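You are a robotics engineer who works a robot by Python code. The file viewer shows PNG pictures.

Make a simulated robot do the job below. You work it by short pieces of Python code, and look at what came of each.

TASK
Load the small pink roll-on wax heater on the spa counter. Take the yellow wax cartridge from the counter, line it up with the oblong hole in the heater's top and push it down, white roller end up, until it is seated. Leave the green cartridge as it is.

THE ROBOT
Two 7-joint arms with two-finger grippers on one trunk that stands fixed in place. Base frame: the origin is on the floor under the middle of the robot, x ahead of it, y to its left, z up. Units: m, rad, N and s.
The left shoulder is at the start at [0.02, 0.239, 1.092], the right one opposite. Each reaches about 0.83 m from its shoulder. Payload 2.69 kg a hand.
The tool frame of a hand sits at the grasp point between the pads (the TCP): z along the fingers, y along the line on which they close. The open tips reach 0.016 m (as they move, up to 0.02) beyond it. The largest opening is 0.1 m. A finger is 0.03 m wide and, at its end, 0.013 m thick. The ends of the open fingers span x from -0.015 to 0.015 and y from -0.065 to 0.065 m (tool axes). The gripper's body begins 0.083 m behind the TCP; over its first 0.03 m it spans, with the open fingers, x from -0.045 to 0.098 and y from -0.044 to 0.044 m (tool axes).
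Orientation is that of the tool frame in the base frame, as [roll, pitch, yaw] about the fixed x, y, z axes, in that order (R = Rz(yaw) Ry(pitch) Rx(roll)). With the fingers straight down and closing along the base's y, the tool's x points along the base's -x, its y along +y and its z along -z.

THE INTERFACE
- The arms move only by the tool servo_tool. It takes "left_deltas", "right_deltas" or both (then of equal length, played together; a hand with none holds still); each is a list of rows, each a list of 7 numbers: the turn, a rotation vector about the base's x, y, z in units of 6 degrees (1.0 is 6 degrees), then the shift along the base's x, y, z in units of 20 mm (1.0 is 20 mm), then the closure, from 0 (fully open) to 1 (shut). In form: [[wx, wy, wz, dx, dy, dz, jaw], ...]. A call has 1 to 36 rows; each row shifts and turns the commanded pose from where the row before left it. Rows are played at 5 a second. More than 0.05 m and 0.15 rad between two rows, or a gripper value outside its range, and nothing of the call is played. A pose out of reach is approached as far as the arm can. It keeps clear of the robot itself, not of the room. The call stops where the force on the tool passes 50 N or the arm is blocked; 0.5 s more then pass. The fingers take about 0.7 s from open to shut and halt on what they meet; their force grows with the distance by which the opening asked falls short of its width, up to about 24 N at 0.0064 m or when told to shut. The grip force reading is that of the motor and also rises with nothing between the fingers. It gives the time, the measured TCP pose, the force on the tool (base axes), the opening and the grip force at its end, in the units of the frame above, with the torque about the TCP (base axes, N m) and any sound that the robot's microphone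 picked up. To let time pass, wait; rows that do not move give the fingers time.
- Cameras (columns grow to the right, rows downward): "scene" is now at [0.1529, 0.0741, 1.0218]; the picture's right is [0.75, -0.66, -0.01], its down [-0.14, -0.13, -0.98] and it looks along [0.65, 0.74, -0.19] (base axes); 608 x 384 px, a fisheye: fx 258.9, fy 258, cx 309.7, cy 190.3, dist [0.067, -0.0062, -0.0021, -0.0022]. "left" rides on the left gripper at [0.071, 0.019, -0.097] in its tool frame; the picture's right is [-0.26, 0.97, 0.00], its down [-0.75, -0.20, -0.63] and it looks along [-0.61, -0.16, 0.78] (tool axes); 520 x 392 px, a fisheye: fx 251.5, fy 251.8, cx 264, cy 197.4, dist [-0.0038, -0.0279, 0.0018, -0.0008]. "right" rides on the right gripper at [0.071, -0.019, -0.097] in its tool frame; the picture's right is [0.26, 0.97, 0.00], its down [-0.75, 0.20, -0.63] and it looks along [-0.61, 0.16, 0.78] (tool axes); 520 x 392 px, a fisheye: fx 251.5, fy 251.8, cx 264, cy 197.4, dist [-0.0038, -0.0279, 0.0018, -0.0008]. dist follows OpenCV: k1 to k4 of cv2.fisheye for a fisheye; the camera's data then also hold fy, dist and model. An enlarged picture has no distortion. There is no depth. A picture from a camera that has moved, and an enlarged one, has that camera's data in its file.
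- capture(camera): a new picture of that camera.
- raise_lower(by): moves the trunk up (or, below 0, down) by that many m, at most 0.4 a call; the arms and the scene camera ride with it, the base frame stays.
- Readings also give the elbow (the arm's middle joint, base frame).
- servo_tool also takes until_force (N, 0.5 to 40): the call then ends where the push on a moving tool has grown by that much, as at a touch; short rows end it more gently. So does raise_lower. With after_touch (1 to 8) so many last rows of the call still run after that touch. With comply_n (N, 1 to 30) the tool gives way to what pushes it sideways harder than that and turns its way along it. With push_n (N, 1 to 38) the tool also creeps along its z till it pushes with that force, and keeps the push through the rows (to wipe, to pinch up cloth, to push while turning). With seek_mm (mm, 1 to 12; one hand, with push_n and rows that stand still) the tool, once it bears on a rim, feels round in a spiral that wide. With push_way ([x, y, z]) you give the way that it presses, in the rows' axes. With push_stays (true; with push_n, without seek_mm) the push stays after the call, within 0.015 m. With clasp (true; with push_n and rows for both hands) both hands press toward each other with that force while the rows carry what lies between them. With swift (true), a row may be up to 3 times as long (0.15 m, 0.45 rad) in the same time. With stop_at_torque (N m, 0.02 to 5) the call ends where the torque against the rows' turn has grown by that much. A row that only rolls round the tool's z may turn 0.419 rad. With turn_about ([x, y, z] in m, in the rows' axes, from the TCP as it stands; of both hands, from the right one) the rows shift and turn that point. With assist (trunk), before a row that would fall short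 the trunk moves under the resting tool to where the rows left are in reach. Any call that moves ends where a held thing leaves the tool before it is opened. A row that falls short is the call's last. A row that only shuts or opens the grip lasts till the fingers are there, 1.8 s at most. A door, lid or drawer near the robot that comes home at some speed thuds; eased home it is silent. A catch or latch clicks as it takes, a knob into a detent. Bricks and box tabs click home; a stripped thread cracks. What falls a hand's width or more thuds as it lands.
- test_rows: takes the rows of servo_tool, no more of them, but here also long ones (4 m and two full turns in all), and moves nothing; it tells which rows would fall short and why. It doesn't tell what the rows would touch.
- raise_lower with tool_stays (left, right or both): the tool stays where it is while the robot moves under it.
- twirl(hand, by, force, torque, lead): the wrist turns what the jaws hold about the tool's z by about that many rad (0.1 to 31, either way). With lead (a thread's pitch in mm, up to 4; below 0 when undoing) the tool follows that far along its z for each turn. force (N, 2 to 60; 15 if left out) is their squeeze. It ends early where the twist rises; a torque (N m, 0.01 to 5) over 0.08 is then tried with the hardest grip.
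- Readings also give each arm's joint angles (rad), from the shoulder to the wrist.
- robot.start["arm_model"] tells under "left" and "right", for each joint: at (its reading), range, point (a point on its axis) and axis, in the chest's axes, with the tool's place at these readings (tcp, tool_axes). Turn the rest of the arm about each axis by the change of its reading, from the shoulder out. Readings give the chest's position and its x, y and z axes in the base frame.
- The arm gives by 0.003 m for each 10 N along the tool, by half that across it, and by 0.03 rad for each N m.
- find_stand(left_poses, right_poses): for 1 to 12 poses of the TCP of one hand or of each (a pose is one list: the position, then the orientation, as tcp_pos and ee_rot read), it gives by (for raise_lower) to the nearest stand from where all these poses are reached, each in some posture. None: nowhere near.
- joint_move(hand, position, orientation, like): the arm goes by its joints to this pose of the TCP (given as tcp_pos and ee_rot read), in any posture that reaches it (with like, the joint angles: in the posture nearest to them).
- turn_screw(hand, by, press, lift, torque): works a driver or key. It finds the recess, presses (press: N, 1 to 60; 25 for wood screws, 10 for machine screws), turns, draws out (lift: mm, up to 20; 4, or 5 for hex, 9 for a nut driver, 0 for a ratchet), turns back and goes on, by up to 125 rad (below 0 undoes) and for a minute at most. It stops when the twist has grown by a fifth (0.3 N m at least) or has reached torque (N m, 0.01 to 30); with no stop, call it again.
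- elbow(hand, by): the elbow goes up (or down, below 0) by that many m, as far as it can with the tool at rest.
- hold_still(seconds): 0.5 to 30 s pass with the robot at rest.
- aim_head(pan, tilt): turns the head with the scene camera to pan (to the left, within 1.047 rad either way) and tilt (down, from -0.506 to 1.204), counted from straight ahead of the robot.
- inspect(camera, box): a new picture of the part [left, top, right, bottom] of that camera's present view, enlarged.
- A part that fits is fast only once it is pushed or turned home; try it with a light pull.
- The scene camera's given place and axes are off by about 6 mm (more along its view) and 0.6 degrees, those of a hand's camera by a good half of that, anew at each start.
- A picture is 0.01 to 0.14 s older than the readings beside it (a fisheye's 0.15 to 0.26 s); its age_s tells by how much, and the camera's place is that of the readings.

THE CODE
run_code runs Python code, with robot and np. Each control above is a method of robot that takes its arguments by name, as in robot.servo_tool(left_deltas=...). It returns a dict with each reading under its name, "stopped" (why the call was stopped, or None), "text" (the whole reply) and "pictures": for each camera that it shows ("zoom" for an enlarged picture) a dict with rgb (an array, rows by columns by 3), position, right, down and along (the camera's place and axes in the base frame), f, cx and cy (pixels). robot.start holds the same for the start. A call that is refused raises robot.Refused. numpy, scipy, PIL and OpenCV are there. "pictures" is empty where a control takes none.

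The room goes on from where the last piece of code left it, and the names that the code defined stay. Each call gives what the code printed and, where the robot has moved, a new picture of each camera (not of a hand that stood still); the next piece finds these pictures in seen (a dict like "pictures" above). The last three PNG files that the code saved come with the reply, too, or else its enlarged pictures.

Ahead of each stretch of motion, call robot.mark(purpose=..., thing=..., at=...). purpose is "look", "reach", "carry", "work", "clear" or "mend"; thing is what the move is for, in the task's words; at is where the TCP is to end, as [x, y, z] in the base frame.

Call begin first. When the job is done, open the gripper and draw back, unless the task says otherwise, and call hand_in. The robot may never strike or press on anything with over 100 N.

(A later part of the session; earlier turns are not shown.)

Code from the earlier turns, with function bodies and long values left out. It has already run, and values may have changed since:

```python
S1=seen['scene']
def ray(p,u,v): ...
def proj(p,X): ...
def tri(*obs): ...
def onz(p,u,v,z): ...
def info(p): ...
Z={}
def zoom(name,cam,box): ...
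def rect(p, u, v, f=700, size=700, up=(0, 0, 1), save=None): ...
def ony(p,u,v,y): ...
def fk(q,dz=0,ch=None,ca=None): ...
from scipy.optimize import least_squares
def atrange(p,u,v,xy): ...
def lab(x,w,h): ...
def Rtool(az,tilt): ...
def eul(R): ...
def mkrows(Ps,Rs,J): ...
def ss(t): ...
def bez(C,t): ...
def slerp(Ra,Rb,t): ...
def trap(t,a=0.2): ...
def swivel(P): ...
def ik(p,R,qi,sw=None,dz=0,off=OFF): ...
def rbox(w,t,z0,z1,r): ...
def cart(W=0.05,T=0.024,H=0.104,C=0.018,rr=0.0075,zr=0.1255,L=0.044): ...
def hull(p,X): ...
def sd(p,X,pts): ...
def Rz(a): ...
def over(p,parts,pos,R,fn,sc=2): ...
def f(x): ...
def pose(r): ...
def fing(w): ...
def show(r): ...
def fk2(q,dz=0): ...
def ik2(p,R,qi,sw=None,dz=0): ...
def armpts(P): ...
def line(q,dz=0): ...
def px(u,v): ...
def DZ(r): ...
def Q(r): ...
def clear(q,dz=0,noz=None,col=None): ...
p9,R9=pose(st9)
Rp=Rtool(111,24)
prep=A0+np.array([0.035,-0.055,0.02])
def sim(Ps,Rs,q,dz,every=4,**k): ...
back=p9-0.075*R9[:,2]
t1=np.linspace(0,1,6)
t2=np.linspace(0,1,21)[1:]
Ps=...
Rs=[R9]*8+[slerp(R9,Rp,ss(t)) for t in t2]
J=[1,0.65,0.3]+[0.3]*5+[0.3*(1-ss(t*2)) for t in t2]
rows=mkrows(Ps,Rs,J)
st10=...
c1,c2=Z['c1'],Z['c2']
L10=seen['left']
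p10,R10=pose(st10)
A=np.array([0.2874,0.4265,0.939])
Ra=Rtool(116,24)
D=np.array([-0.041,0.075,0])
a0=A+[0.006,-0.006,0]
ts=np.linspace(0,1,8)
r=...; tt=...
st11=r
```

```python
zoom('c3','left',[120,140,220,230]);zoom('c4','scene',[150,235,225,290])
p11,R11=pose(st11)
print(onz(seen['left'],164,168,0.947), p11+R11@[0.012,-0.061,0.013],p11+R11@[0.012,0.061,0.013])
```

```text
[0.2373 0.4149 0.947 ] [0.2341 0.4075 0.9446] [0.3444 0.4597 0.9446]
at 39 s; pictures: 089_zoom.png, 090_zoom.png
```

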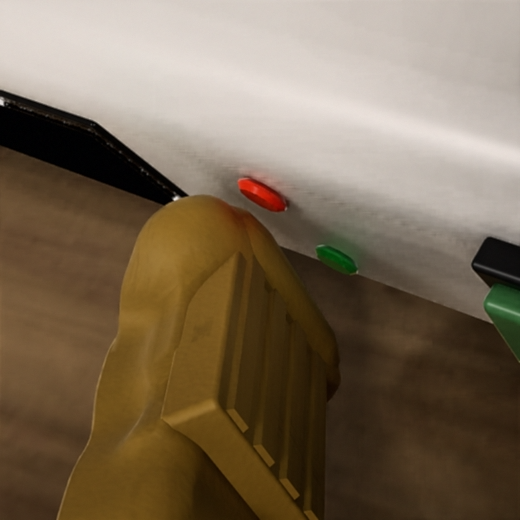

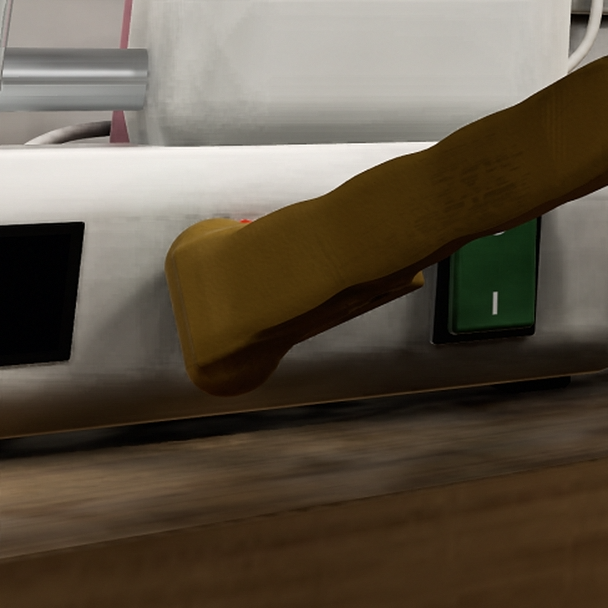

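```python
A=np.array([0.2960,0.4205,0.939]);Ra=R11
tt=np.linspace(0,0.5,11)
r=robot.servo_tool(left_deltas=mkrows([p11]+[A+D*t for t in tt],[R11]+[Rz(8.5*t)@Ra for t in tt],0.0),until_force=32);show(r);st12=r
zoom('c5','scene',[40,225,140,285])
```

```text
stopped None
time: 41.6
left_tcp_pos: [0.2749, 0.4561, 0.9411]
left_ee_rot: [-3.137, -1.155, 2.088]
left_force: [6.4, -8.8, 0.5]
left_ft_torque: [-0.05, 0.17, -0.14]
left_width: 0.0999
left_grasp_force: 0.2
left_joint angles: [2.698, 0.143, -0.112, 2.194, -1.11, -1.414, -0.422]
left_elbow: [0.1829, 0.2909, 1.2767]
left joints allow a turn about the tool's z of: [2.618, -2.443]
trunk travel left (down, up): [-0.228, 0.462]
chest position: [0.0196, -0.0008, 1.0025]
chest axes: [[0.9998, 0.0, -0.018], [0.0, 1.0, 0.0009], [0.018, -0.0009, 0.9998]]
head pan, tilt: [0.801, -0.201]
swivel 94.55043832887844 wrist [0.3512 0.2944 1.0302]
at 42 s; pictures: scene, left, 092_zoom.png
```

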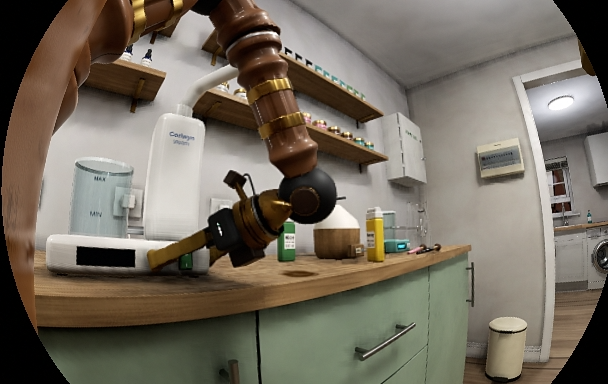

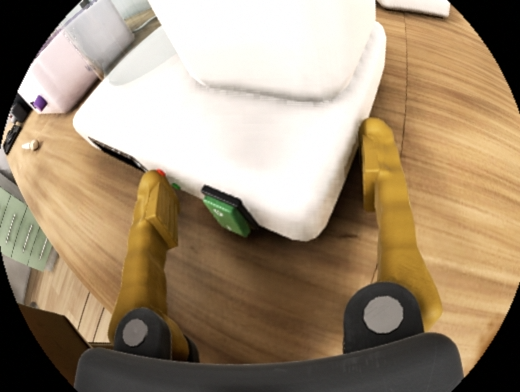

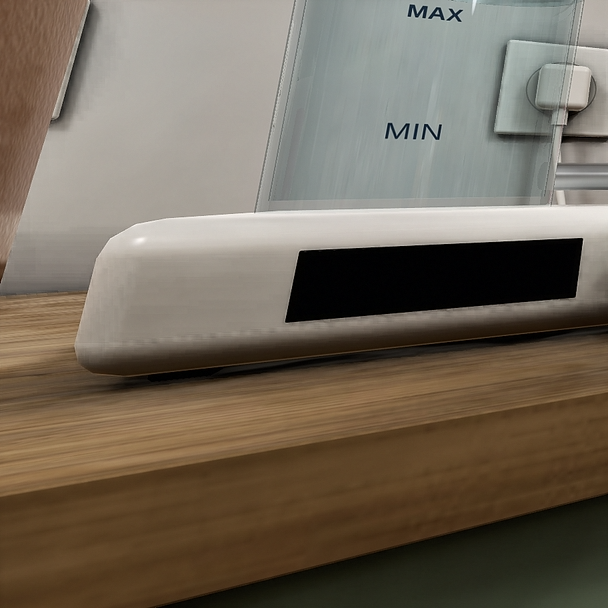

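```python
def disp(p,obs,zfix=None):
    def f(x):
        c=lab(np.array([x[0],x[1],x[2],np.pi+np.radians(x[3])]),0.080,0.024)
        e=(proj(p,c)-np.array(obs)).ravel()
        return e if zfix is None else np.r_[e,(x[2]-zfix)*2000]
    s=least_squares(f,[0.15,0.45,0.937,0],x_scale=[.001,.001,.001,1]);return s.x,np.abs(s.fun).max().round(1)
print('orig',disp(Z['m2'],[(207,206),(336,180),(332,206),(201,238)],0.937))
print('orig S1',disp(S1,[px(164,684),px(383,681),px(387,745),px(168,752)],0.937))
print('moved',disp(Z['b2'],[(341,278),(603,225),(596,286),(328,352)]))
print('now',disp(Z['c5'],[(300,251),(583,238),(576,297),(285,323)]))
L12=seen['left']
print('front',onz(L12,92,150,0.917),onz(L12,295,240,0.917),'side',onz(L12,326,225,0.919),onz(L12,360,150,0.919),'red',onz(L12,160,173,0.947))
print('before: front',onz(L10,110,135,0.917),onz(L10,288,158,0.917),'side',onz(L10,305,145,0.919),onz(L10,325,90,0.919),'red',onz(L10,181,125,0.947))
```

```text
orig (array([ 0.1366,  0.4725,  0.9369, -3.202 ]), np.float64(0.7))
orig S1 (array([0.1369, 0.4763, 0.937 , 1.9133]), np.float64(0.5))
moved (array([ 0.1757,  0.4177,  0.937 , -9.1778]), np.float64(0.9))
now (array([ 0.156 ,  0.4514,  0.9367, -4.0065]), np.float64(0.4))
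front [0.0587 0.4555 0.917 ] [0.2934 0.4416 0.917 ] side [0.3065 0.454  0.919 ] [0.3127 0.5057 0.919 ] red [0.2145 0.4448 0.947 ]
before: front [0.0901 0.4344 0.917 ] [0.3145 0.412  0.917 ] side [0.3253 0.4234 0.919 ] [0.3334 0.4859 0.919 ] red [0.2349 0.4167 0.947 ]
at 42 s; pictures: none, as the robot has not moved
```

```python
p12,R12=pose(st12);D2=np.array([-0.021,0.030,0]);tt=np.linspace(0,1,10)
r=robot.servo_tool(left_deltas=mkrows([p12+D2*t for t in tt],[Rz(3.5*t)@R12 for t in tt],0.0),until_force=20);show(r)
p,R=pose(r);tt=np.linspace(0,1,8)
r=robot.servo_tool(left_deltas=mkrows([p+np.array([0.06,-0.07,0.04])*ss(t) for t in tt],[R]*8,0.0));show(r);st13=r
zoom('c6','scene',[50,225,140,285]);zoom('c7','scene',[130,50,290,190])
```

```text
stopped stopped in row 6 (left hand): the force on the tool changed by as much as was asked; the commanded pose now lies on the row's line, as far along as the tool got
time: 43.3
left_tcp_pos: [0.2666, 0.4692, 0.9395]
left_ee_rot: [-3.13, -1.148, 2.114]
left_force: [0.6, -0.4, 0.0]
left_ft_torque: [0.01, -0.02, -0.01]
left_width: 0.0999
left_grasp_force: 0.1
left_joint angles: [2.705, 0.162, -0.157, 2.194, -1.119, -1.401, -0.431]
left_elbow: [0.1792, 0.2948, 1.2755]
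left joints allow a turn about the tool's z of: [2.618, -2.443]
trunk travel left (down, up): [-0.229, 0.461]
chest position: [0.0177, 0.0005, 1.0019]
chest axes: [[0.9998, 0.0, -0.0174], [0.0, 1.0, 0.0003], [0.0174, -0.0003, 0.9998]]
head pan, tilt: [0.801, -0.201]
stopped in row 6 (left hand): the force on the tool changed by as much as was asked; the commanded pose now lies on the row's line, as far along as the tool got
swivel 94.49238931161214 wrist [0.3462 0.3116 1.0298]
stopped None
time: 45.3
left_tcp_pos: [0.3267, 0.3986, 0.9799]
left_ee_rot: [3.135, -1.151, 2.138]
left_force: [-0.3, 0.0, -0.3]
left_ft_torque: [0.03, 0.0, 0.0]
left_width: 0.0999
left_grasp_force: 0.0
left_joint angles: [2.676, 0.049, 0.03, 1.963, -0.916, -1.604, -0.543]
left_elbow: [0.1924, 0.2549, 1.277]
left joints allow a turn about the tool's z of: [2.618, -1.745]
trunk travel left (down, up): [-0.229, 0.461]
chest position: [0.0172, 0.0009, 1.0022]
chest axes: [[0.9999, 0.0, -0.0173], [0.0, 1.0, -0.0001], [0.0173, 0.0001, 0.9999]]
head pan, tilt: [0.801, -0.201]
swivel 93.34371455726904 wrist [0.4066 0.2417 1.0719]
at 45 s; pictures: scene, left, 096_zoom.png, 097_zoom.png
```

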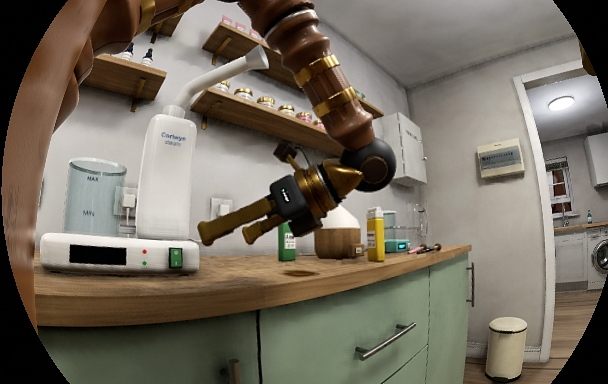

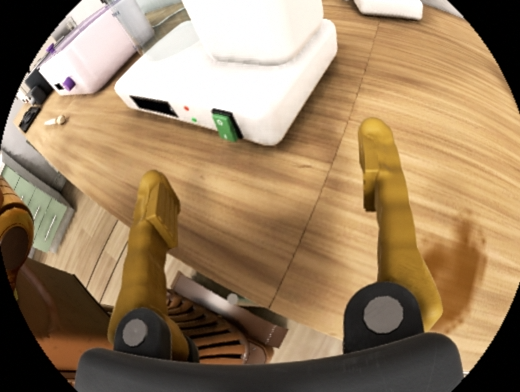

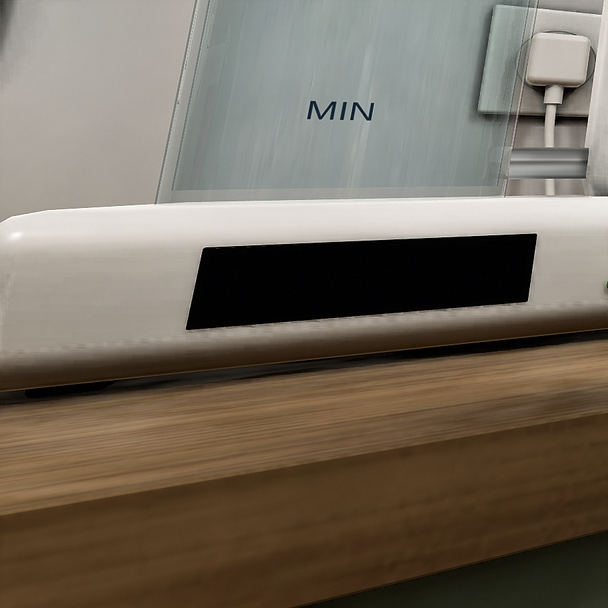

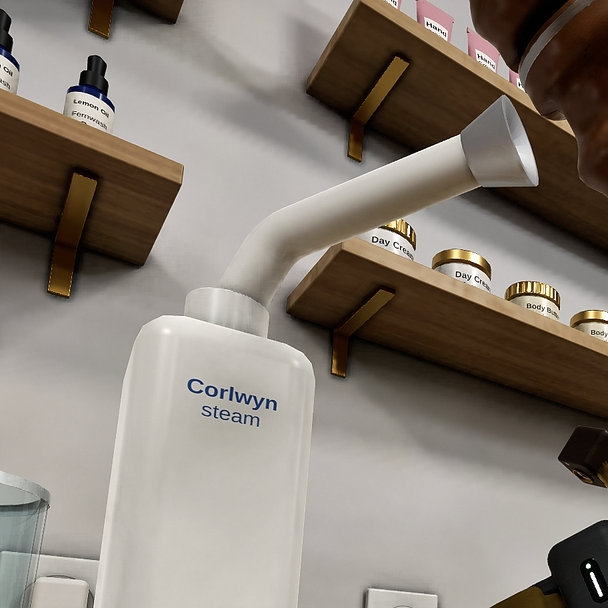

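```python
print('now',disp(Z['c6'],[(204,248),(537,234),(528,301),(186,330)]),disp(Z['c6'],[(204,248),(537,234),(528,301),(186,330)],0.937))
print('nozzle',onz(Z['c7'],521,141,1.302),onz(Z['c7'],503,96,1.331))
print('logo orig',[ony(Z['st'],343,572,y) for y in (0.53,0.54)])
for z in (1.145,1.147,1.149): print('logo',z,onz(Z['st'],343,572,z),onz(Z['c7'],233,397,z))
for z in (1.2,): print('collar',onz(Z['st'],338,478,z),onz(Z['c7'],227,312,z))
L13=seen['left'];print('front',onz(L13,130,109,0.917),onz(L13,262,144,0.917),'side',onz(L13,284,135,0.919),onz(L13,320,85,0.919))
zoom('c8','left',[100,0,380,160]);zoom('c9','scene',[130,225,205,285])
```

```text
now (array([ 0.1444,  0.4668,  0.9368, -3.6733]), np.float64(0.3)) (array([ 0.1444,  0.4666,  0.9368, -3.9166]), np.float64(0.4))
nozzle [0.3635 0.404  1.302 ] [0.3538 0.4099 1.331 ]
logo orig [array([0.2389, 0.53  , 1.1386]), array([0.2408, 0.54  , 1.1403])]
logo 1.145 [0.2459 0.567  1.145 ] [0.2532 0.5238 1.145 ]
logo 1.147 [0.2481 0.5786 1.147 ] [0.2543 0.529  1.147 ]
logo 1.149 [0.2503 0.5901 1.149 ] [0.2555 0.5342 1.149 ]
collar [0.2355 0.5541 1.2   ] [0.2479 0.5339 1.2   ]
front [0.0569 0.4763 0.917 ] [0.2775 0.4627 0.917 ] side [0.2932 0.4758 0.919 ] [0.3024 0.5476 0.919 ]
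at 45 s; pictures: 099_zoom.png, 100_zoom.png
```

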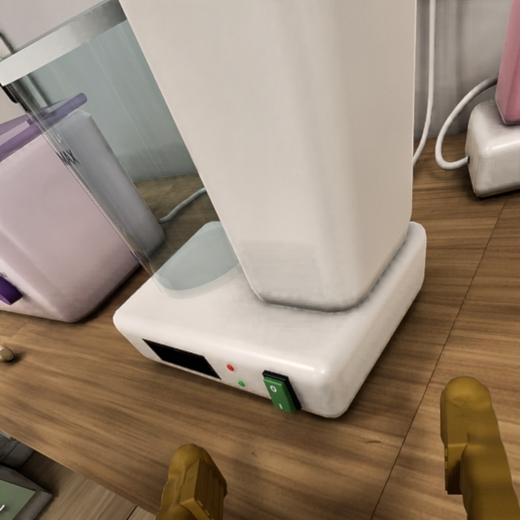

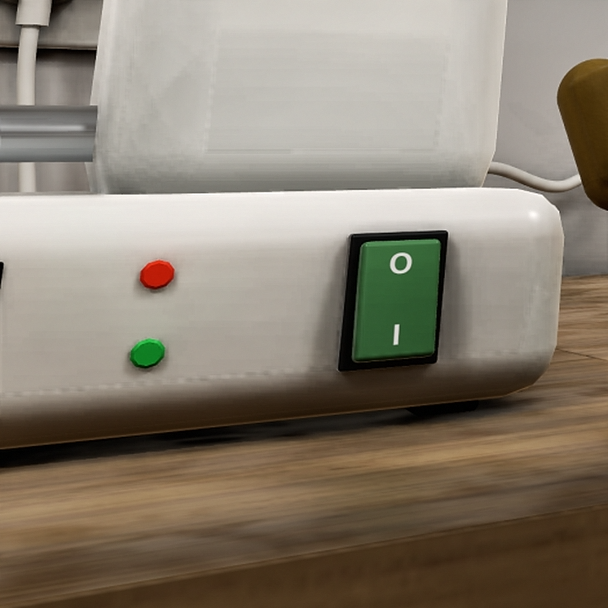

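```python
COL=np.array([0.251,0.552]);NOZ=np.array([0.3635,0.404,1.302])
p13,R13=pose(st13);q13=Q(st13);dz=DZ(st13)
Rn=Rtool(116,14);pn=np.array([0.40,0.325,0.975])
ts=np.linspace(0,1,9)
qa=sim([p13+(pn-p13)*t for t in ts],[slerp(R13,Rn,t) for t in ts],q13,dz)
for h in (0.1,0.2,0.25,0.3,0.335): print(h,clear(qa,dz+h))
dz2=dz+0.335
qa=sim([pn+[0,0,.335]+(NOZ-pn-[0,0,.335])*t for t in ts],[Rn]*9,qa,dz2,8)
NOZ_keep=NOZ.copy();NOZ=np.array([0.244,0.368,1.302])
qa=sim([NOZ_keep+(NOZ+[-0.015,0,0]-NOZ_keep)*t for t in ts],[Rn]*9,qa,dz2,8)
print('insertion')
for th in (12,22):
  for dzz in (-0.06,0,0.06):
    for z in (1.17,1.065):
        o=[]
        for sw in (-30,-15,0,15,30):
            q=ik2(np.array([0.33,0.797,z]),Rtool(110,th),np.array([1.82,0.21,-1.79,1.22,0.78,-0.75,-2.49]),sw,dzz);o.append((sw,*[float(c) for c in clear(q,dzz)[:2]],float(q[6].round(2))))
        print(th,dzz,z,o)
NOZ=NOZ_keep
```

```text
0 tcp [0.327 0.399 0.98 ] el [0.213 0.253 1.273] sw 93 q [ 2.67  0.05  0.03  1.97 -0.92 -1.6  -0.54] clr [0.131, 0.154, 0.206]
4 tcp [0.363 0.362 0.977] el [0.243 0.218 1.251] sw 90 q [ 2.56 -0.06  0.09  1.83 -0.89 -1.68 -0.55] clr [0.146, 0.207, 0.217]
8 tcp [0.4   0.325 0.975] el [0.267 0.185 1.224] sw 88 q [ 2.45 -0.15  0.13  1.67 -0.89 -1.78 -0.6 ] clr [0.171, 0.255, 0.217]
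0.1 (np.float64(0.16), np.float64(0.255), np.float64(0.217))
0.2 (np.float64(0.131), np.float64(0.261), np.float64(0.237))
0.25 (np.float64(0.12), np.float64(0.268), np.float64(0.259))
0.3 (np.float64(0.114), np.float64(0.282), np.float64(0.287))
0.335 (np.float64(0.117), np.float64(0.296), np.float64(0.31))
0 tcp [0.4   0.325 1.31 ] el [0.27  0.185 1.562] sw 88 q [ 2.46 -0.15  0.14  1.7  -0.89 -1.77 -0.59] clr [0.115, 0.293, 0.31]
8 tcp [0.364 0.404 1.302] el [0.257 0.227 1.58 ] sw 89 q [ 2.53 -0.03  0.01  1.9  -1.02 -1.62 -0.54] clr [0.028, 0.213, 0.31]
0 tcp [0.364 0.404 1.302] el [0.257 0.227 1.58 ] sw 89 q [ 2.53 -0.03  0.01  1.9  -1.02 -1.62 -0.54] clr [0.095, 0.213, 0.31]
8 tcp [0.229 0.368 1.302] el [0.191 0.204 1.623] sw 88 q [ 2.77 -0.09  0.15  2.41 -0.89 -1.51 -0.29] clr [0.022, 0.219, 0.278]
insertion
12 -0.06 1.17 [(-30, 0.083, 0.036, -2.62), (-15, 0.081, 0.039, -2.52), (0, 0.077, 0.038, -2.36), (15, 0.07, 0.034, -2.12), (30, 0.044, 0.03, -1.87)]
12 -0.06 1.065 [(-30, 0.138, 0.041, -2.55), (-15, 0.136, 0.045, -2.43), (0, 0.131, 0.045, -2.21), (15, 0.122, 0.042, -1.88), (30, 0.09, 0.035, -1.52)]
12 0 1.17 [(-30, 0.083, 0.04, -2.6), (-15, 0.081, 0.044, -2.49), (0, 0.078, 0.044, -2.29), (15, 0.065, 0.042, -2.0), (30, 0.028, 0.041, -1.68)]
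12 0 1.065 [(-30, 0.137, 0.04, -2.46), (-15, 0.133, 0.045, -2.33), (0, 0.127, 0.047, -2.08), (15, 0.108, 0.045, -1.68), (30, 0.069, 0.039, -1.3)]
12 0.06 1.17 [(-30, 0.082, 0.042, -2.54), (-15, 0.081, 0.046, -2.42), (0, 0.072, 0.048, -2.19), (15, 0.044, 0.05, -1.83), (30, 0.013, 0.051, -1.46)]
12 0.06 1.065 [(-30, 0.133, 0.038, -2.34), (-15, 0.128, 0.044, -2.19), (0, 0.107, 0.047, -1.89), (15, 0.077, 0.046, -1.47), (30, 0.043, 0.041, -1.09)]
22 -0.06 1.17 [(-30, 0.067, 0.025, -2.67), (-15, 0.065, 0.028, -2.6), (0, 0.061, 0.029, -2.49), (15, 0.051, 0.029, -2.33), (30, 0.027, 0.029, -2.14)]
22 -0.06 1.065 [(-30, 0.117, 0.035, -2.65), (-15, 0.113, 0.039, -2.58), (0, 0.107, 0.039, -2.44), (15, 0.098, 0.035, -2.22), (30, 0.072, 0.028, -1.94)]
22 0 1.17 [(-30, 0.069, 0.033, -2.68), (-15, 0.068, 0.037, -2.61), (0, 0.065, 0.041, -2.48), (15, 0.045, 0.044, -2.28), (30, 0.01, 0.048, -2.04)]
22 0 1.065 [(-30, 0.114, 0.036, -2.61), (-15, 0.11, 0.041, -2.54), (0, 0.104, 0.042, -2.38), (15, 0.091, 0.039, -2.12), (30, 0.052, 0.032, -1.77)]
22 0.06 1.17 [(-30, 0.069, 0.036, -2.65), (-15, 0.07, 0.044, -2.58), (0, 0.055, 0.051, -2.44), (15, 0.028, 0.058, -2.21), (30, -0.001, 0.063, -1.9)]
22 0.06 1.065 [(-30, 0.11, 0.035, -2.53), (-15, 0.106, 0.041, -2.45), (0, 0.093, 0.043, -2.29), (15, 0.062, 0.041, -1.98), (30, 0.028, 0.035, -1.58)]
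at 45 s; pictures: none, as the robot has not moved
```

```python
Rn=Rtool(112,15);pn=np.array([0.395,0.328,0.98])
ts=np.linspace(0,1,8)
robot.mark(purpose='mend',thing="steamer: swing its nozzle arm back",at=[0.23,0.365,1.30])
r=robot.servo_tool(left_deltas=mkrows([p13+(pn-p13)*ss(t) for t in ts],[slerp(R13,Rn,ss(t)) for t in ts],0.0));print(r['stopped'],line(Q(r),DZ(r)))
if r['stopped'] is None and min(clear(Q(r),DZ(r)+h)[0] for h in np.linspace(0,.33,8))>0.06:
    r=robot.raise_lower(by=0.325);show(r);st14=r
    zoom('d1','left',[170,40,350,220]);zoom('d2','scene',[160,215,330,340])
```

```text
None tcp [0.396 0.328 0.98 ] el [0.254 0.184 1.237] sw 88 q [ 2.51 -0.16  0.14  1.74 -0.92 -1.71 -0.61] clr [0.173, 0.254, 0.217]
stopped None
time: 51.7
left_tcp_pos: [0.3953, 0.3285, 1.303]
left_ee_rot: [3.139, -1.303, 1.963]
left_force: [1.8, 0.2, -0.3]
left_ft_torque: [0.0, -0.03, 0.03]
left_width: 0.0999
left_grasp_force: 0.0
left_joint angles: [2.517, -0.145, 0.157, 1.768, -0.925, -1.717, -0.59]
left_elbow: [0.2305, 0.1843, 1.5662]
trunk travel left (down, up): [-0.554, 0.136]
chest position: [0.0232, 0.0003, 1.3264]
chest axes: [[0.9999, 0.0, -0.0173], [0.0, 1.0, 0.0], [0.0173, 0.0, 0.9999]]
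head pan, tilt: [0.801, -0.201]
swivel 88.60843622745048 wrist [0.4519 0.146  1.3672]
at 52 s; pictures: scene, right, left, 103_zoom.png, 104_zoom.png
```

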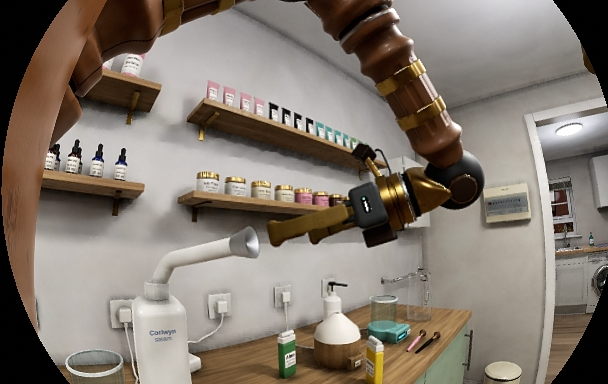

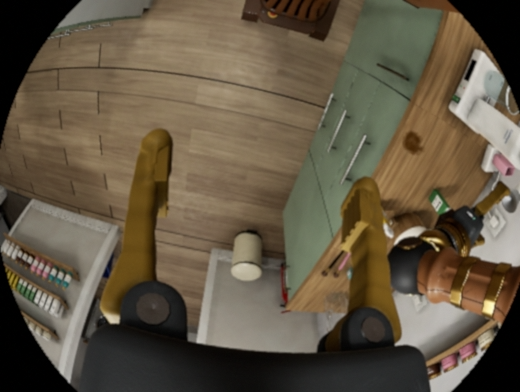

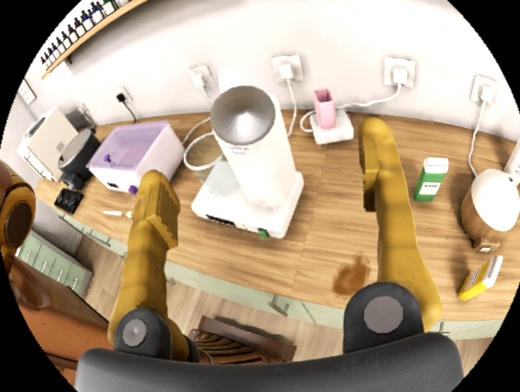

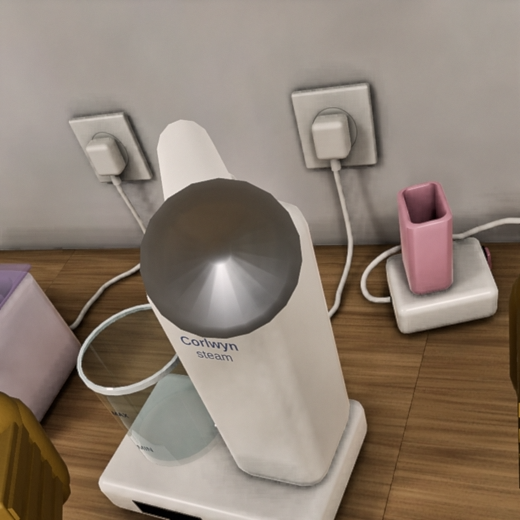

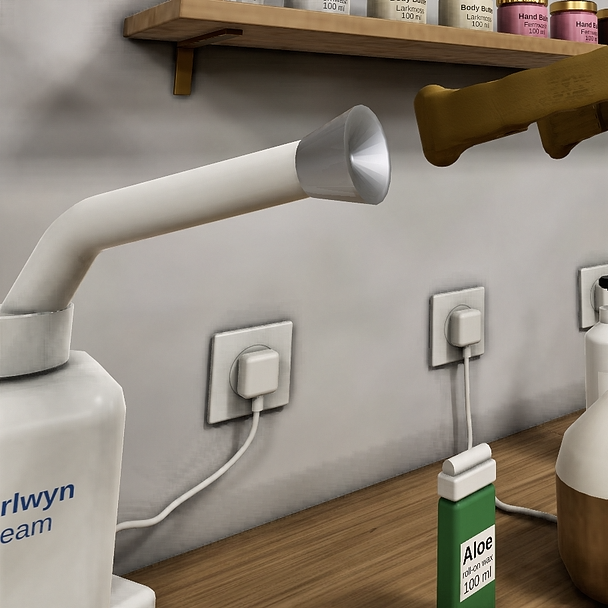

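```python
print(tri((Z['d1'],221,257),(Z['d2'],368,155)),tri((Z['d2'],368,155),(Z['c7'],521,141)))
S14=seen['scene']
print('collar',tri((S14,157,290),(Z['c7'],227,312)))
zoom('lh14','left',[298,80,360,148])
zoom('rh14','right',[455,45,520,215])
```

```text
(array([0.355 , 0.3967, 1.2902]), [0.0045844168946997345, 0.0045844168946996755]) (array([0.3533, 0.3884, 1.2866]), [0.0002877603645921586, 0.0002877603645921303])
collar (array([0.248 , 0.5339, 1.2   ]), [0.00014963599008963619, 0.0001496359900896003])
at 52 s; pictures: 106_zoom.png, 107_zoom.png
```

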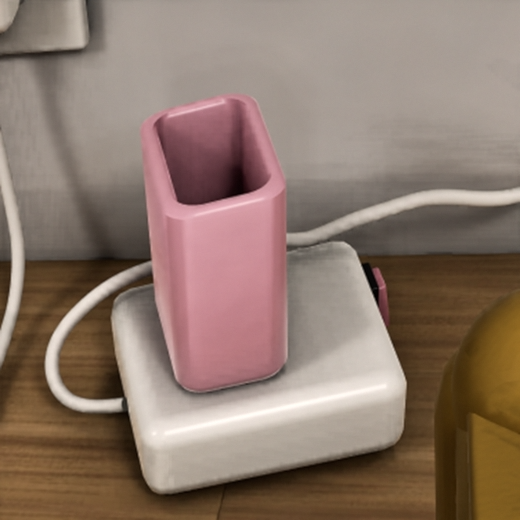

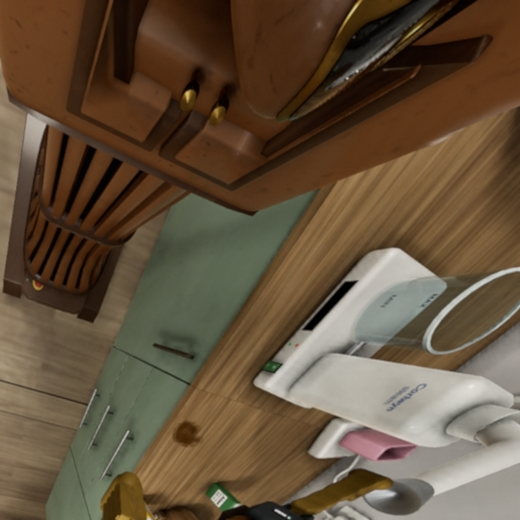

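```python
COL=np.array([0.252,0.553]);NOZ=np.array([0.354,0.392,1.288])
def nozat(a): a=np.radians(a);return np.array([COL[0]+0.1905*np.sin(a),COL[1]-0.1905*np.cos(a),1.288])
p14,R14=pose(st14);dz=DZ(st14)
Rn=Rtool(119,15);ry=np.array([np.sin(np.radians(119)),-np.cos(np.radians(119)),0])
n0=NOZ-0.012*ry+[0,0,-0.001]
ts=np.linspace(0,1,8);rowsA=mkrows([bez([p14,(p14+n0)/2-0.005*ry,n0],ss(t)) for t in ts],[slerp(R14,Rn,ss(t)) for t in ts],0.0)
tt=np.linspace(0,1,28)
PsB=[n0,n0-0.005*ry,n0-0.01*ry]+[nozat(32.4-36*t)-(0.027-0.005*t)*ry+[0,0,-0.001] for t in tt]
rowsB=mkrows(PsB,[Rn]*len(PsB),0.0)
tt_=robot.test_rows(left_deltas=rowsA+mkrows(PsB[::3],[Rn]*len(PsB[::3]),0.0))['text'];print(tt_)
if 'every row' in tt_:
    r=robot.servo_tool(left_deltas=rowsA);print(r['stopped'],r['left_force'],r['left_tcp_pos'])
    if r['stopped'] is None and np.linalg.norm(r['left_force'])<3:
        r=robot.servo_tool(left_deltas=rowsB,until_force=4.5)
    show(r);st15=r
```

```text
every row is in reach
None [0.1, 0.1, 0.1] [0.3427, 0.386, 1.2891]
stopped None
time: 61.2
left_tcp_pos: [0.2207, 0.3529, 1.2875]
left_ee_rot: [-3.128, -1.314, 2.056]
left_force: [0.0, -0.1, 0.2]
left_ft_torque: [0.01, -0.02, -0.03]
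left_width: 0.0999
left_grasp_force: 0.1
left_joint angles: [2.772, -0.11, 0.187, 2.405, -0.81, -1.517, -0.274]
left_elbow: [0.1634, 0.1973, 1.616]
left joints allow a turn about the tool's z of: [2.967, -0.873]
trunk travel left (down, up): [-0.554, 0.136]
chest position: [0.0215, -0.0001, 1.3274]
chest axes: [[0.9999, 0.0, -0.0173], [0.0, 1.0, 0.0], [0.0173, 0.0, 0.9999]]
head pan, tilt: [0.801, -0.201]
swivel 88.08733171966692 wrist [0.295  0.1788 1.3467]
at 61 s; pictures: scene, left
```

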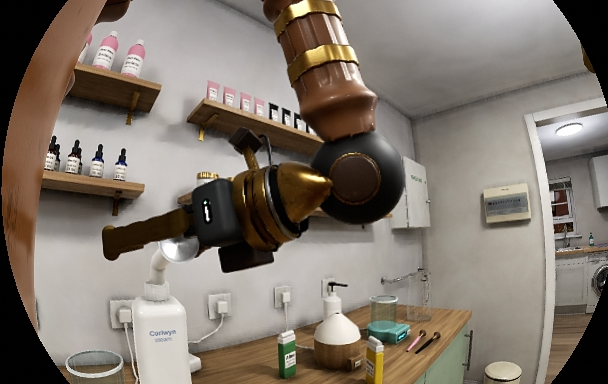

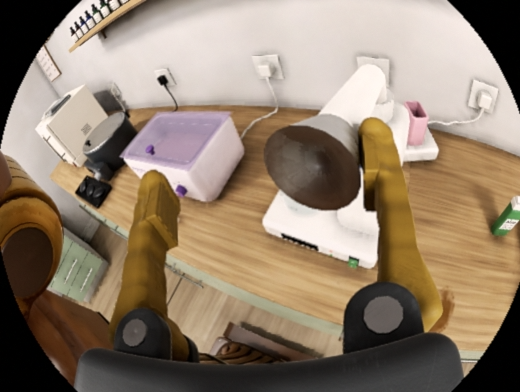

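```python
print(tri((seen['left'],314,166),(seen['scene'],178,243)),onz(seen['left'],314,166,1.29))
NOZ=nozat(-2.5);print(NOZ)
p15,R15=pose(st15);q15=Q(st15);dz=DZ(st15)
TH=19;Rg=Rtool(61.8,TH);u=np.array([np.cos(np.radians(61.8)),np.sin(np.radians(61.8)),0])
Yg=np.array([0.698,0.405,1.0255])-0.008*u;pre=Yg-0.075*Rg[:,2]
hi=pre+[0,0,dz]
w1=np.array([0.35,0.305,1.29]);R1_=Rtool(105,16)
ts=np.linspace(0,1,11)
PsA=[bez([p15,p15+[0.04,-0.05,0],w1],ss(t)) for t in ts];RsA=[slerp(R15,R1_,ss(t)) for t in ts]
qa=sim(PsA,RsA,q15,dz,5)
qh=ik2(hi,Rg,qa,62,dz);print('joint move')
for t in np.linspace(0,1,6): print(line(qa+(qh-qa)*t,dz))
print([float(clear(qh,h)[0]) for h in np.linspace(dz,0,6)])
ts=np.linspace(0,1,9)
q=sim([pre+(Yg-pre)*t for t in ts],[Rg]*9,qh,0,8)
for m1,a1 in (([0.60,0.47,1.19],78),([0.53,0.53,1.20],88)):
    m1=np.array(m1);print('to',m1)
    q1_=sim([bez([Yg,Yg+[0,0,.12],m1],t) for t in ts],[Rtool(61.8+(a1-61.8)*t,TH) for t in ts],q,0,8)
    for m2,a2,sw in (([0.48,0.60,1.19],96,25),([0.48,0.60,1.19],96,0)):
        q2_=ik2(np.array(m2),Rtool(a2,TH),q1_,sw,0);print(' joint move',sw)
        for t in np.linspace(0,1,5)[1:]: print('  ',line(q1_+(q2_-q1_)*t,0))
```

```text
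(array([0.2403, 0.3736, 1.2868]), [0.0008662943998369777, 0.0008662943998369192]) [0.2406 0.3715 1.29  ]
[0.2437 0.3627 1.288 ]
0 tcp [0.221 0.353 1.288] el [0.192 0.197 1.611] sw 88 q [ 2.76 -0.11  0.18  2.4  -0.81 -1.51 -0.27] clr [0.029, 0.225, 0.277]
5 tcp [0.273 0.316 1.288] el [0.203 0.175 1.601] sw 89 q [ 2.72 -0.17  0.29  2.25 -0.81 -1.57 -0.33] clr [0.08, 0.263, 0.304]
10 tcp [0.35  0.305 1.29 ] el [0.228 0.17  1.584] sw 89 q [ 2.62 -0.19  0.27  2.02 -0.92 -1.61 -0.46] clr [0.128, 0.286, 0.304]
joint move
tcp [0.35  0.305 1.29 ] el [0.228 0.17  1.584] sw 89 q [ 2.62 -0.19  0.27  2.02 -0.92 -1.61 -0.46] clr [0.128, 0.286, 0.304]
tcp [0.407 0.318 1.268] el [0.247 0.161 1.566] sw 85 q [ 2.54 -0.23  0.15  1.88 -0.94 -1.45 -0.6 ] clr [0.153, 0.283, 0.304]
tcp [0.468 0.333 1.256] el [0.265 0.152 1.547] sw 80 q [ 2.46 -0.27  0.04  1.73 -0.96 -1.29 -0.73] clr [0.155, 0.292, 0.304]
tcp [0.532 0.344 1.256] el [0.28  0.143 1.527] sw 74 q [ 2.38 -0.31 -0.08  1.58 -0.99 -1.13 -0.87] clr [0.152, 0.301, 0.304]
tcp [0.597 0.347 1.267] el [0.292 0.134 1.505] sw 68 q [ 2.3  -0.35 -0.2   1.43 -1.01 -0.97 -1.01] clr [0.15, 0.301, 0.304]
tcp [0.661 0.335 1.287] el [0.303 0.125 1.484] sw 62 q [ 2.22 -0.39 -0.32  1.28 -1.04 -0.81 -1.14] clr [0.147, 0.301, 0.304]
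[0.147, 0.133, 0.126, 0.126, 0.135, 0.151]
0 tcp [0.661 0.335 1.05 ] el [0.301 0.128 1.244] sw 62 q [ 2.21 -0.38 -0.32  1.26 -1.03 -0.82 -1.15] clr [0.15, 0.269, 0.218]
8 tcp [0.694 0.398 1.026] el [0.333 0.176 1.211] sw 64 q [ 2.06 -0.23 -0.39  1.07 -1.08 -0.78 -1.2 ] clr [0.131, 0.254, 0.218]
to [0.6  0.47 1.19]
0 tcp [0.694 0.398 1.025] el [0.333 0.176 1.211] sw 64 q [ 2.06 -0.23 -0.39  1.07 -1.08 -0.78 -1.2 ] clr [0.131, 0.254, 0.218]
8 tcp [0.6  0.47 1.19] el [0.275 0.203 1.309] sw 69 q [ 2.42 -0.14 -0.38  1.18 -0.97 -1.01 -1.46] clr [0.085, 0.247, 0.218]
 joint move 25
   tcp [0.567 0.515 1.163] el [0.288 0.197 1.293] sw 58 q [ 2.35 -0.18 -0.6   1.23 -0.74 -0.94 -1.57] clr [0.091, 0.234, 0.218]
   tcp [0.534 0.552 1.155] el [0.298 0.19  1.278] sw 47 q [ 2.28 -0.22 -0.82  1.27 -0.52 -0.88 -1.69] clr [0.099, 0.201, 0.218]
   tcp [0.504 0.581 1.164] el [0.307 0.182 1.263] sw 36 q [ 2.21 -0.25 -1.04  1.32 -0.29 -0.81 -1.8 ] clr [0.109, 0.173, 0.218]
   tcp [0.48 0.6  1.19] el [0.314 0.173 1.247] sw 25 q [ 2.13 -0.29 -1.25  1.36 -0.06 -0.75 -1.92] clr [0.111, 0.152, 0.218]
 joint move 0
   tcp [0.546 0.534 1.138] el [0.3   0.198 1.277] sw 53 q [ 2.28 -0.19 -0.71  1.22 -0.59 -0.96 -1.67] clr [0.094, 0.217, 0.218]
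   tcp [0.501 0.576 1.125] el [0.319 0.19  1.245] sw 35 q [ 2.14 -0.23 -1.03  1.27 -0.21 -0.91 -1.88] clr [0.109, 0.177, 0.218]
   tcp [0.477 0.599 1.144] el [0.333 0.179 1.212] sw 18 q [ 2.   -0.27 -1.36  1.32  0.17 -0.86 -2.1 ] clr [0.128, 0.154, 0.218]
   tcp [0.48 0.6  1.19] el [0.342 0.166 1.179] sw 0 q [ 1.86 -0.32 -1.69  1.36  0.55 -0.82 -2.31] clr [0.137, 0.152, 0.218]
to [0.53 0.53 1.2 ]
0 tcp [0.694 0.398 1.025] el [0.333 0.176 1.211] sw 64 q [ 2.06 -0.23 -0.39  1.07 -1.08 -0.78 -1.2 ] clr [0.131, 0.254, 0.218]
8 tcp [0.53 0.53 1.2 ] el [0.256 0.219 1.33 ] sw 68 q [ 2.5  -0.1  -0.47  1.33 -0.99 -1.02 -1.41] clr [0.073, 0.202, 0.218]
 joint move 25
   tcp [0.507 0.558 1.175] el [0.274 0.208 1.311] sw 58 q [ 2.41 -0.15 -0.67  1.34 -0.75 -0.95 -1.54] clr [0.081, 0.178, 0.218]
   tcp [0.49  0.579 1.166] el [0.29  0.198 1.29 ] sw 47 q [ 2.32 -0.2  -0.86  1.35 -0.52 -0.88 -1.66] clr [0.091, 0.162, 0.218]
   tcp [0.48  0.593 1.172] el [0.304 0.186 1.269] sw 36 q [ 2.23 -0.24 -1.06  1.36 -0.29 -0.82 -1.79] clr [0.101, 0.153, 0.218]
   tcp [0.48 0.6  1.19] el [0.314 0.173 1.247] sw 25 q [ 2.13 -0.29 -1.25  1.36 -0.06 -0.75 -1.92] clr [0.111, 0.152, 0.218]
 joint move 0
   tcp [0.484 0.574 1.154] el [0.287 0.209 1.296] sw 52 q [ 2.34 -0.16 -0.78  1.34 -0.6  -0.97 -1.63] clr [0.081, 0.16, 0.218]
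   tcp [0.455 0.599 1.142] el [0.312 0.197 1.259] sw 35 q [ 2.18 -0.21 -1.08  1.35 -0.22 -0.92 -1.86] clr [0.099, 0.138, 0.218]
   tcp [0.453 0.61  1.156] el [0.33  0.183 1.219] sw 18 q [ 2.02 -0.26 -1.38  1.36  0.17 -0.87 -2.09] clr [0.117, 0.134, 0.218]
   tcp [0.48 0.6  1.19] el [0.342 0.166 1.179] sw 0 q [ 1.86 -0.32 -1.69  1.36  0.55 -0.82 -2.31] clr [0.137, 0.152, 0.218]
at 61 s; pictures: none, as the robot has not moved
```

```python
NOZ=np.array([0.241,0.368,1.288])
robot.mark(purpose='mend',thing='yellow wax cartridge: take it up again',at=[float(v) for v in Yg])
rows=mkrows(PsA,RsA,[0]*8+[0.1,0.2,0.25]);tt_=robot.test_rows(left_deltas=rows)['text'];print(tt_)
if 'every row' in tt_:
    r=robot.servo_tool(left_deltas=rows);print(r['stopped'],'leant' in r['text'],line(Q(r),DZ(r)))
    if r['stopped'] is None and 'leant' not in r['text']:
        qh=ik2(hi,Rg,Q(r),73,DZ(r));print('like',qh)
        r=robot.joint_move(hand='left',position=[float(v) for v in hi],orientation=[float(v) for v in eul(Rg)],like=[float(v) for v in qh]);show(r);print(line(Q(r),DZ(r)))
    st16=r
```

```text
every row is in reach
None False tcp [0.349 0.304 1.292] el [0.227 0.169 1.585] sw 89 q [ 2.63 -0.19  0.27  2.02 -0.91 -1.61 -0.46] clr [0.134, 0.286, 0.304]
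like [ 2.2493 -0.2798 -0.1585  1.2847 -1.2297 -0.9181 -1.0746]
stopped None
time: 65.7
left_tcp_pos: [0.6605, 0.3356, 1.2862]
left_ee_rot: [-3.131, -1.24, 1.072]
left_force: [0.1, 0.0, 0.3]
left_ft_torque: [-0.02, 0.01, 0.02]
left_width: 0.0749
left_grasp_force: 0.0
left_joint angles: [2.26, -0.188, -0.024, 1.283, -1.37, -1.019, -1.049]
left_elbow: [0.2828, 0.1774, 1.5062]
trunk travel left (down, up): [-0.554, 0.136]
chest position: [0.0229, 0.0001, 1.3268]
chest axes: [[0.9998, 0.0, -0.0174], [0.0, 1.0, 0.0], [0.0174, 0.0, 0.9998]]
head pan, tilt: [0.801, -0.201]
swivel 82.10272974915328 wrist [0.55   0.1647 1.3635]
tcp [0.66  0.335 1.287] el [0.309 0.179 1.501] sw 82 q [ 2.26 -0.19 -0.02  1.28 -1.37 -1.02 -1.05] clr [0.138, 0.301, 0.304]
at 66 s; pictures: scene, left
```

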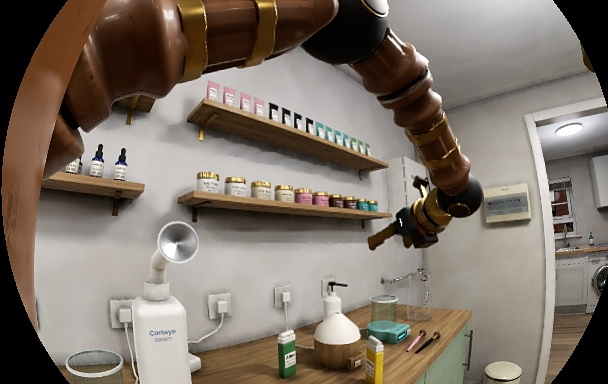

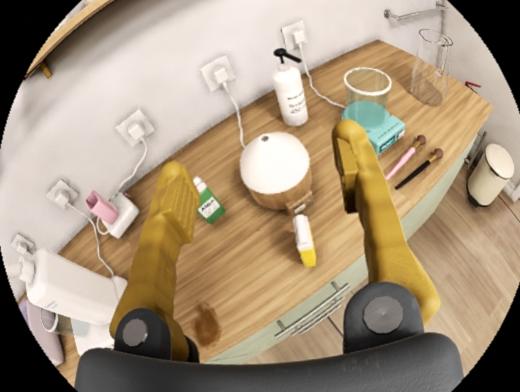

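```python
p16,R16=pose(st16);q16=Q(st16)
ts=np.linspace(0,1,9)
d=DZ(st16)-0.13
print([float(clear(q16,h)[0]) for h in np.linspace(DZ(st16),0.13,4)])
q=sim([p16-[0,0,d]+(pre-p16+[0,0,d])*t for t in ts],[Rg]*9,q16,0.13,4)
qg=sim([pre+(Yg-pre)*t for t in ts],[Rg]*9,q,0.13,8)
for m,a in (([0.50,0.56,1.30],92),([0.44,0.64,1.30],100),([0.41,0.68,1.30],105)):
    m=np.array(m);print('--',m)
    q=sim([bez([Yg,Yg+[0,0,.2],m],t) for t in ts],[Rtool(61.8+(a-61.8)*t,TH) for t in ts],qg,0.13,4)
    o=[]
    for sw in (110,90,70,50,30,10,-10,-30,-50):
        q=ik2(m,Rtool(a,TH),q,sw,0.13);o.append((sw,float(min(clear(q,0.13))),float(q[1].round(2)),float(q[6].round(2))))
    print(o)
```

```text
[0.138, 0.123, 0.111, 0.104]
0 tcp [0.66  0.336 1.18 ] el [0.308 0.179 1.393] sw 82 q [ 2.25 -0.19 -0.03  1.27 -1.37 -1.02 -1.05] clr [0.103, 0.266, 0.246]
4 tcp [0.661 0.336 1.115] el [0.327 0.173 1.357] sw 81 q [ 2.13 -0.21 -0.06  1.27 -1.42 -1.   -0.91] clr [0.101, 0.264, 0.246]
8 tcp [0.661 0.335 1.05 ] el [0.344 0.17  1.313] sw 80 q [ 1.98 -0.22 -0.09  1.21 -1.45 -0.99 -0.81] clr [0.101, 0.262, 0.246]
0 tcp [0.661 0.335 1.05 ] el [0.344 0.17  1.313] sw 80 q [ 1.98 -0.22 -0.09  1.21 -1.45 -0.99 -0.81] clr [0.101, 0.262, 0.246]
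8 tcp [0.694 0.398 1.026] el [0.36  0.214 1.267] sw 81 q [ 1.82 -0.09 -0.14  0.97 -1.48 -0.93 -0.91] clr [0.079, 0.242, 0.246]
-- [0.5  0.56 1.3 ]
0 tcp [0.694 0.398 1.026] el [0.36  0.214 1.267] sw 81 q [ 1.82 -0.09 -0.14  0.97 -1.48 -0.93 -0.91] clr [0.079, 0.242, 0.246]
4 tcp [0.646 0.438 1.194] el [0.326 0.232 1.375] sw 85 q [ 2.17 -0.03 -0.09  1.08 -1.3  -1.16 -1.17] clr [0.069, 0.248, 0.246]
8 tcp [0.5  0.56 1.3 ] el [0.24  0.282 1.472] sw 87 q [ 2.58  0.11 -0.27  1.44 -1.32 -1.18 -1.2 ] clr [0.085, 0.212, 0.246]
[(110, 0.06, 0.37, -1.17), (90, 0.081, 0.15, -1.19), (70, 0.098, -0.06, -1.28), (50, 0.111, -0.24, -1.47), (30, 0.119, -0.37, -1.78), (10, 0.122, -0.43, -2.15), (-10, 0.122, -0.41, -2.43), (-30, 0.117, -0.32, -2.6), (-50, 0.107, -0.16, -2.68)]
-- [0.44 0.64 1.3 ]
0 tcp [0.694 0.398 1.026] el [0.36  0.214 1.267] sw 81 q [ 1.82 -0.09 -0.14  0.97 -1.48 -0.93 -0.91] clr [0.079, 0.242, 0.246]
4 tcp [0.631 0.458 1.194] el [0.325 0.241 1.376] sw 85 q [ 2.18 -0.   -0.11  1.09 -1.29 -1.19 -1.16] clr [0.064, 0.246, 0.246]
8 tcp [0.44 0.64 1.3 ] el [0.225 0.322 1.473] sw 88 q [ 2.62  0.23 -0.41  1.45 -1.36 -1.16 -1.19] clr [0.074, 0.171, 0.246]
[(110, 0.064, 0.46, -1.18), (90, 0.074, 0.24, -1.19), (70, 0.082, 0.05, -1.28), (50, 0.089, -0.11, -1.48), (30, 0.093, -0.22, -1.81), (10, 0.094, -0.26, -2.19), (-10, 0.092, -0.23, -2.48), (-30, 0.088, -0.14, -2.64), (-50, 0.08, 0.02, -2.71)]
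-- [0.41 0.68 1.3 ]
0 tcp [0.694 0.398 1.026] el [0.36  0.214 1.267] sw 81 q [ 1.82 -0.09 -0.14  0.97 -1.48 -0.93 -0.91] clr [0.079, 0.242, 0.246]
4 tcp [0.623 0.468 1.194] el [0.326 0.246 1.374] sw 85 q [ 2.17  0.01 -0.11  1.08 -1.28 -1.22 -1.16] clr [0.061, 0.244, 0.246]
8 tcp [0.41 0.68 1.3 ] el [0.221 0.345 1.468] sw 89 q [ 2.62  0.3  -0.47  1.4  -1.37 -1.17 -1.21] clr [0.066, 0.155, 0.246]
[(110, 0.062, 0.51, -1.2), (90, 0.066, 0.3, -1.21), (70, 0.07, 0.12, -1.3), (50, 0.072, -0.02, -1.5), (30, 0.073, -0.12, -1.81), (10, 0.072, -0.15, -2.18), (-10, 0.07, -0.12, -2.46), (-30, 0.067, -0.02, -2.62), (-50, 0.063, 0.12, -2.68)]
at 66 s; pictures: none, as the robot has not moved
```

```python
zoom('lh16','left',[78,175,148,245])
robot.mark(purpose='reach',thing='yellow wax cartridge',at=[float(v) for v in Yg])
r=robot.raise_lower(by=float(-d));print(r['stopped'],line(Q(r),DZ(r)))
p,R=pose(r);ts=np.linspace(0,1,9)
if r['stopped'] is None and 'leant' not in r['text']:
    r=robot.servo_tool(left_deltas=mkrows([p+(pre-p)*ss(t) for t in ts],[slerp(R,Rg,ss(t)) for t in ts],0.25));show(r);print(line(Q(r),DZ(r)))
st17=r
zoom('ly17','left',[205,65,345,220]);zoom('sy17','scene',[340,290,410,360])
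```

```text
None tcp [0.659 0.335 1.181] el [0.308 0.178 1.394] sw 82 q [ 2.26 -0.19 -0.03  1.28 -1.37 -1.02 -1.05] clr [0.104, 0.267, 0.246]
stopped None
time: 69.8
left_tcp_pos: [0.6605, 0.3366, 1.0497]
left_ee_rot: [-3.136, -1.241, 1.072]
left_force: [-0.2, -0.5, -0.2]
left_ft_torque: [-0.02, -0.02, 0.03]
left_width: 0.0749
left_grasp_force: 0.1
left_joint angles: [1.977, -0.223, -0.094, 1.208, -1.447, -0.99, -0.812]
left_elbow: [0.3198, 0.1695, 1.3175]
left joints allow a turn about the tool's z of: [2.094, -3.142]
trunk travel left (down, up): [-0.448, 0.242]
chest position: [0.0211, 0.0004, 1.2199]
chest axes: [[0.9998, 0.0, -0.0174], [0.0, 1.0, -0.0001], [0.0174, 0.0001, 0.9998]]
head pan, tilt: [0.801, -0.201]
swivel 79.89584090098732 wrist [0.5531 0.1655 1.1264]
tcp [0.662 0.336 1.05 ] el [0.344 0.17  1.312] sw 80 q [ 1.98 -0.22 -0.09  1.21 -1.45 -0.99 -0.81] clr [0.102, 0.262, 0.245]
at 70 s; pictures: scene, right, left, 116_zoom.png, 119_zoom.png, 120_zoom.png
```

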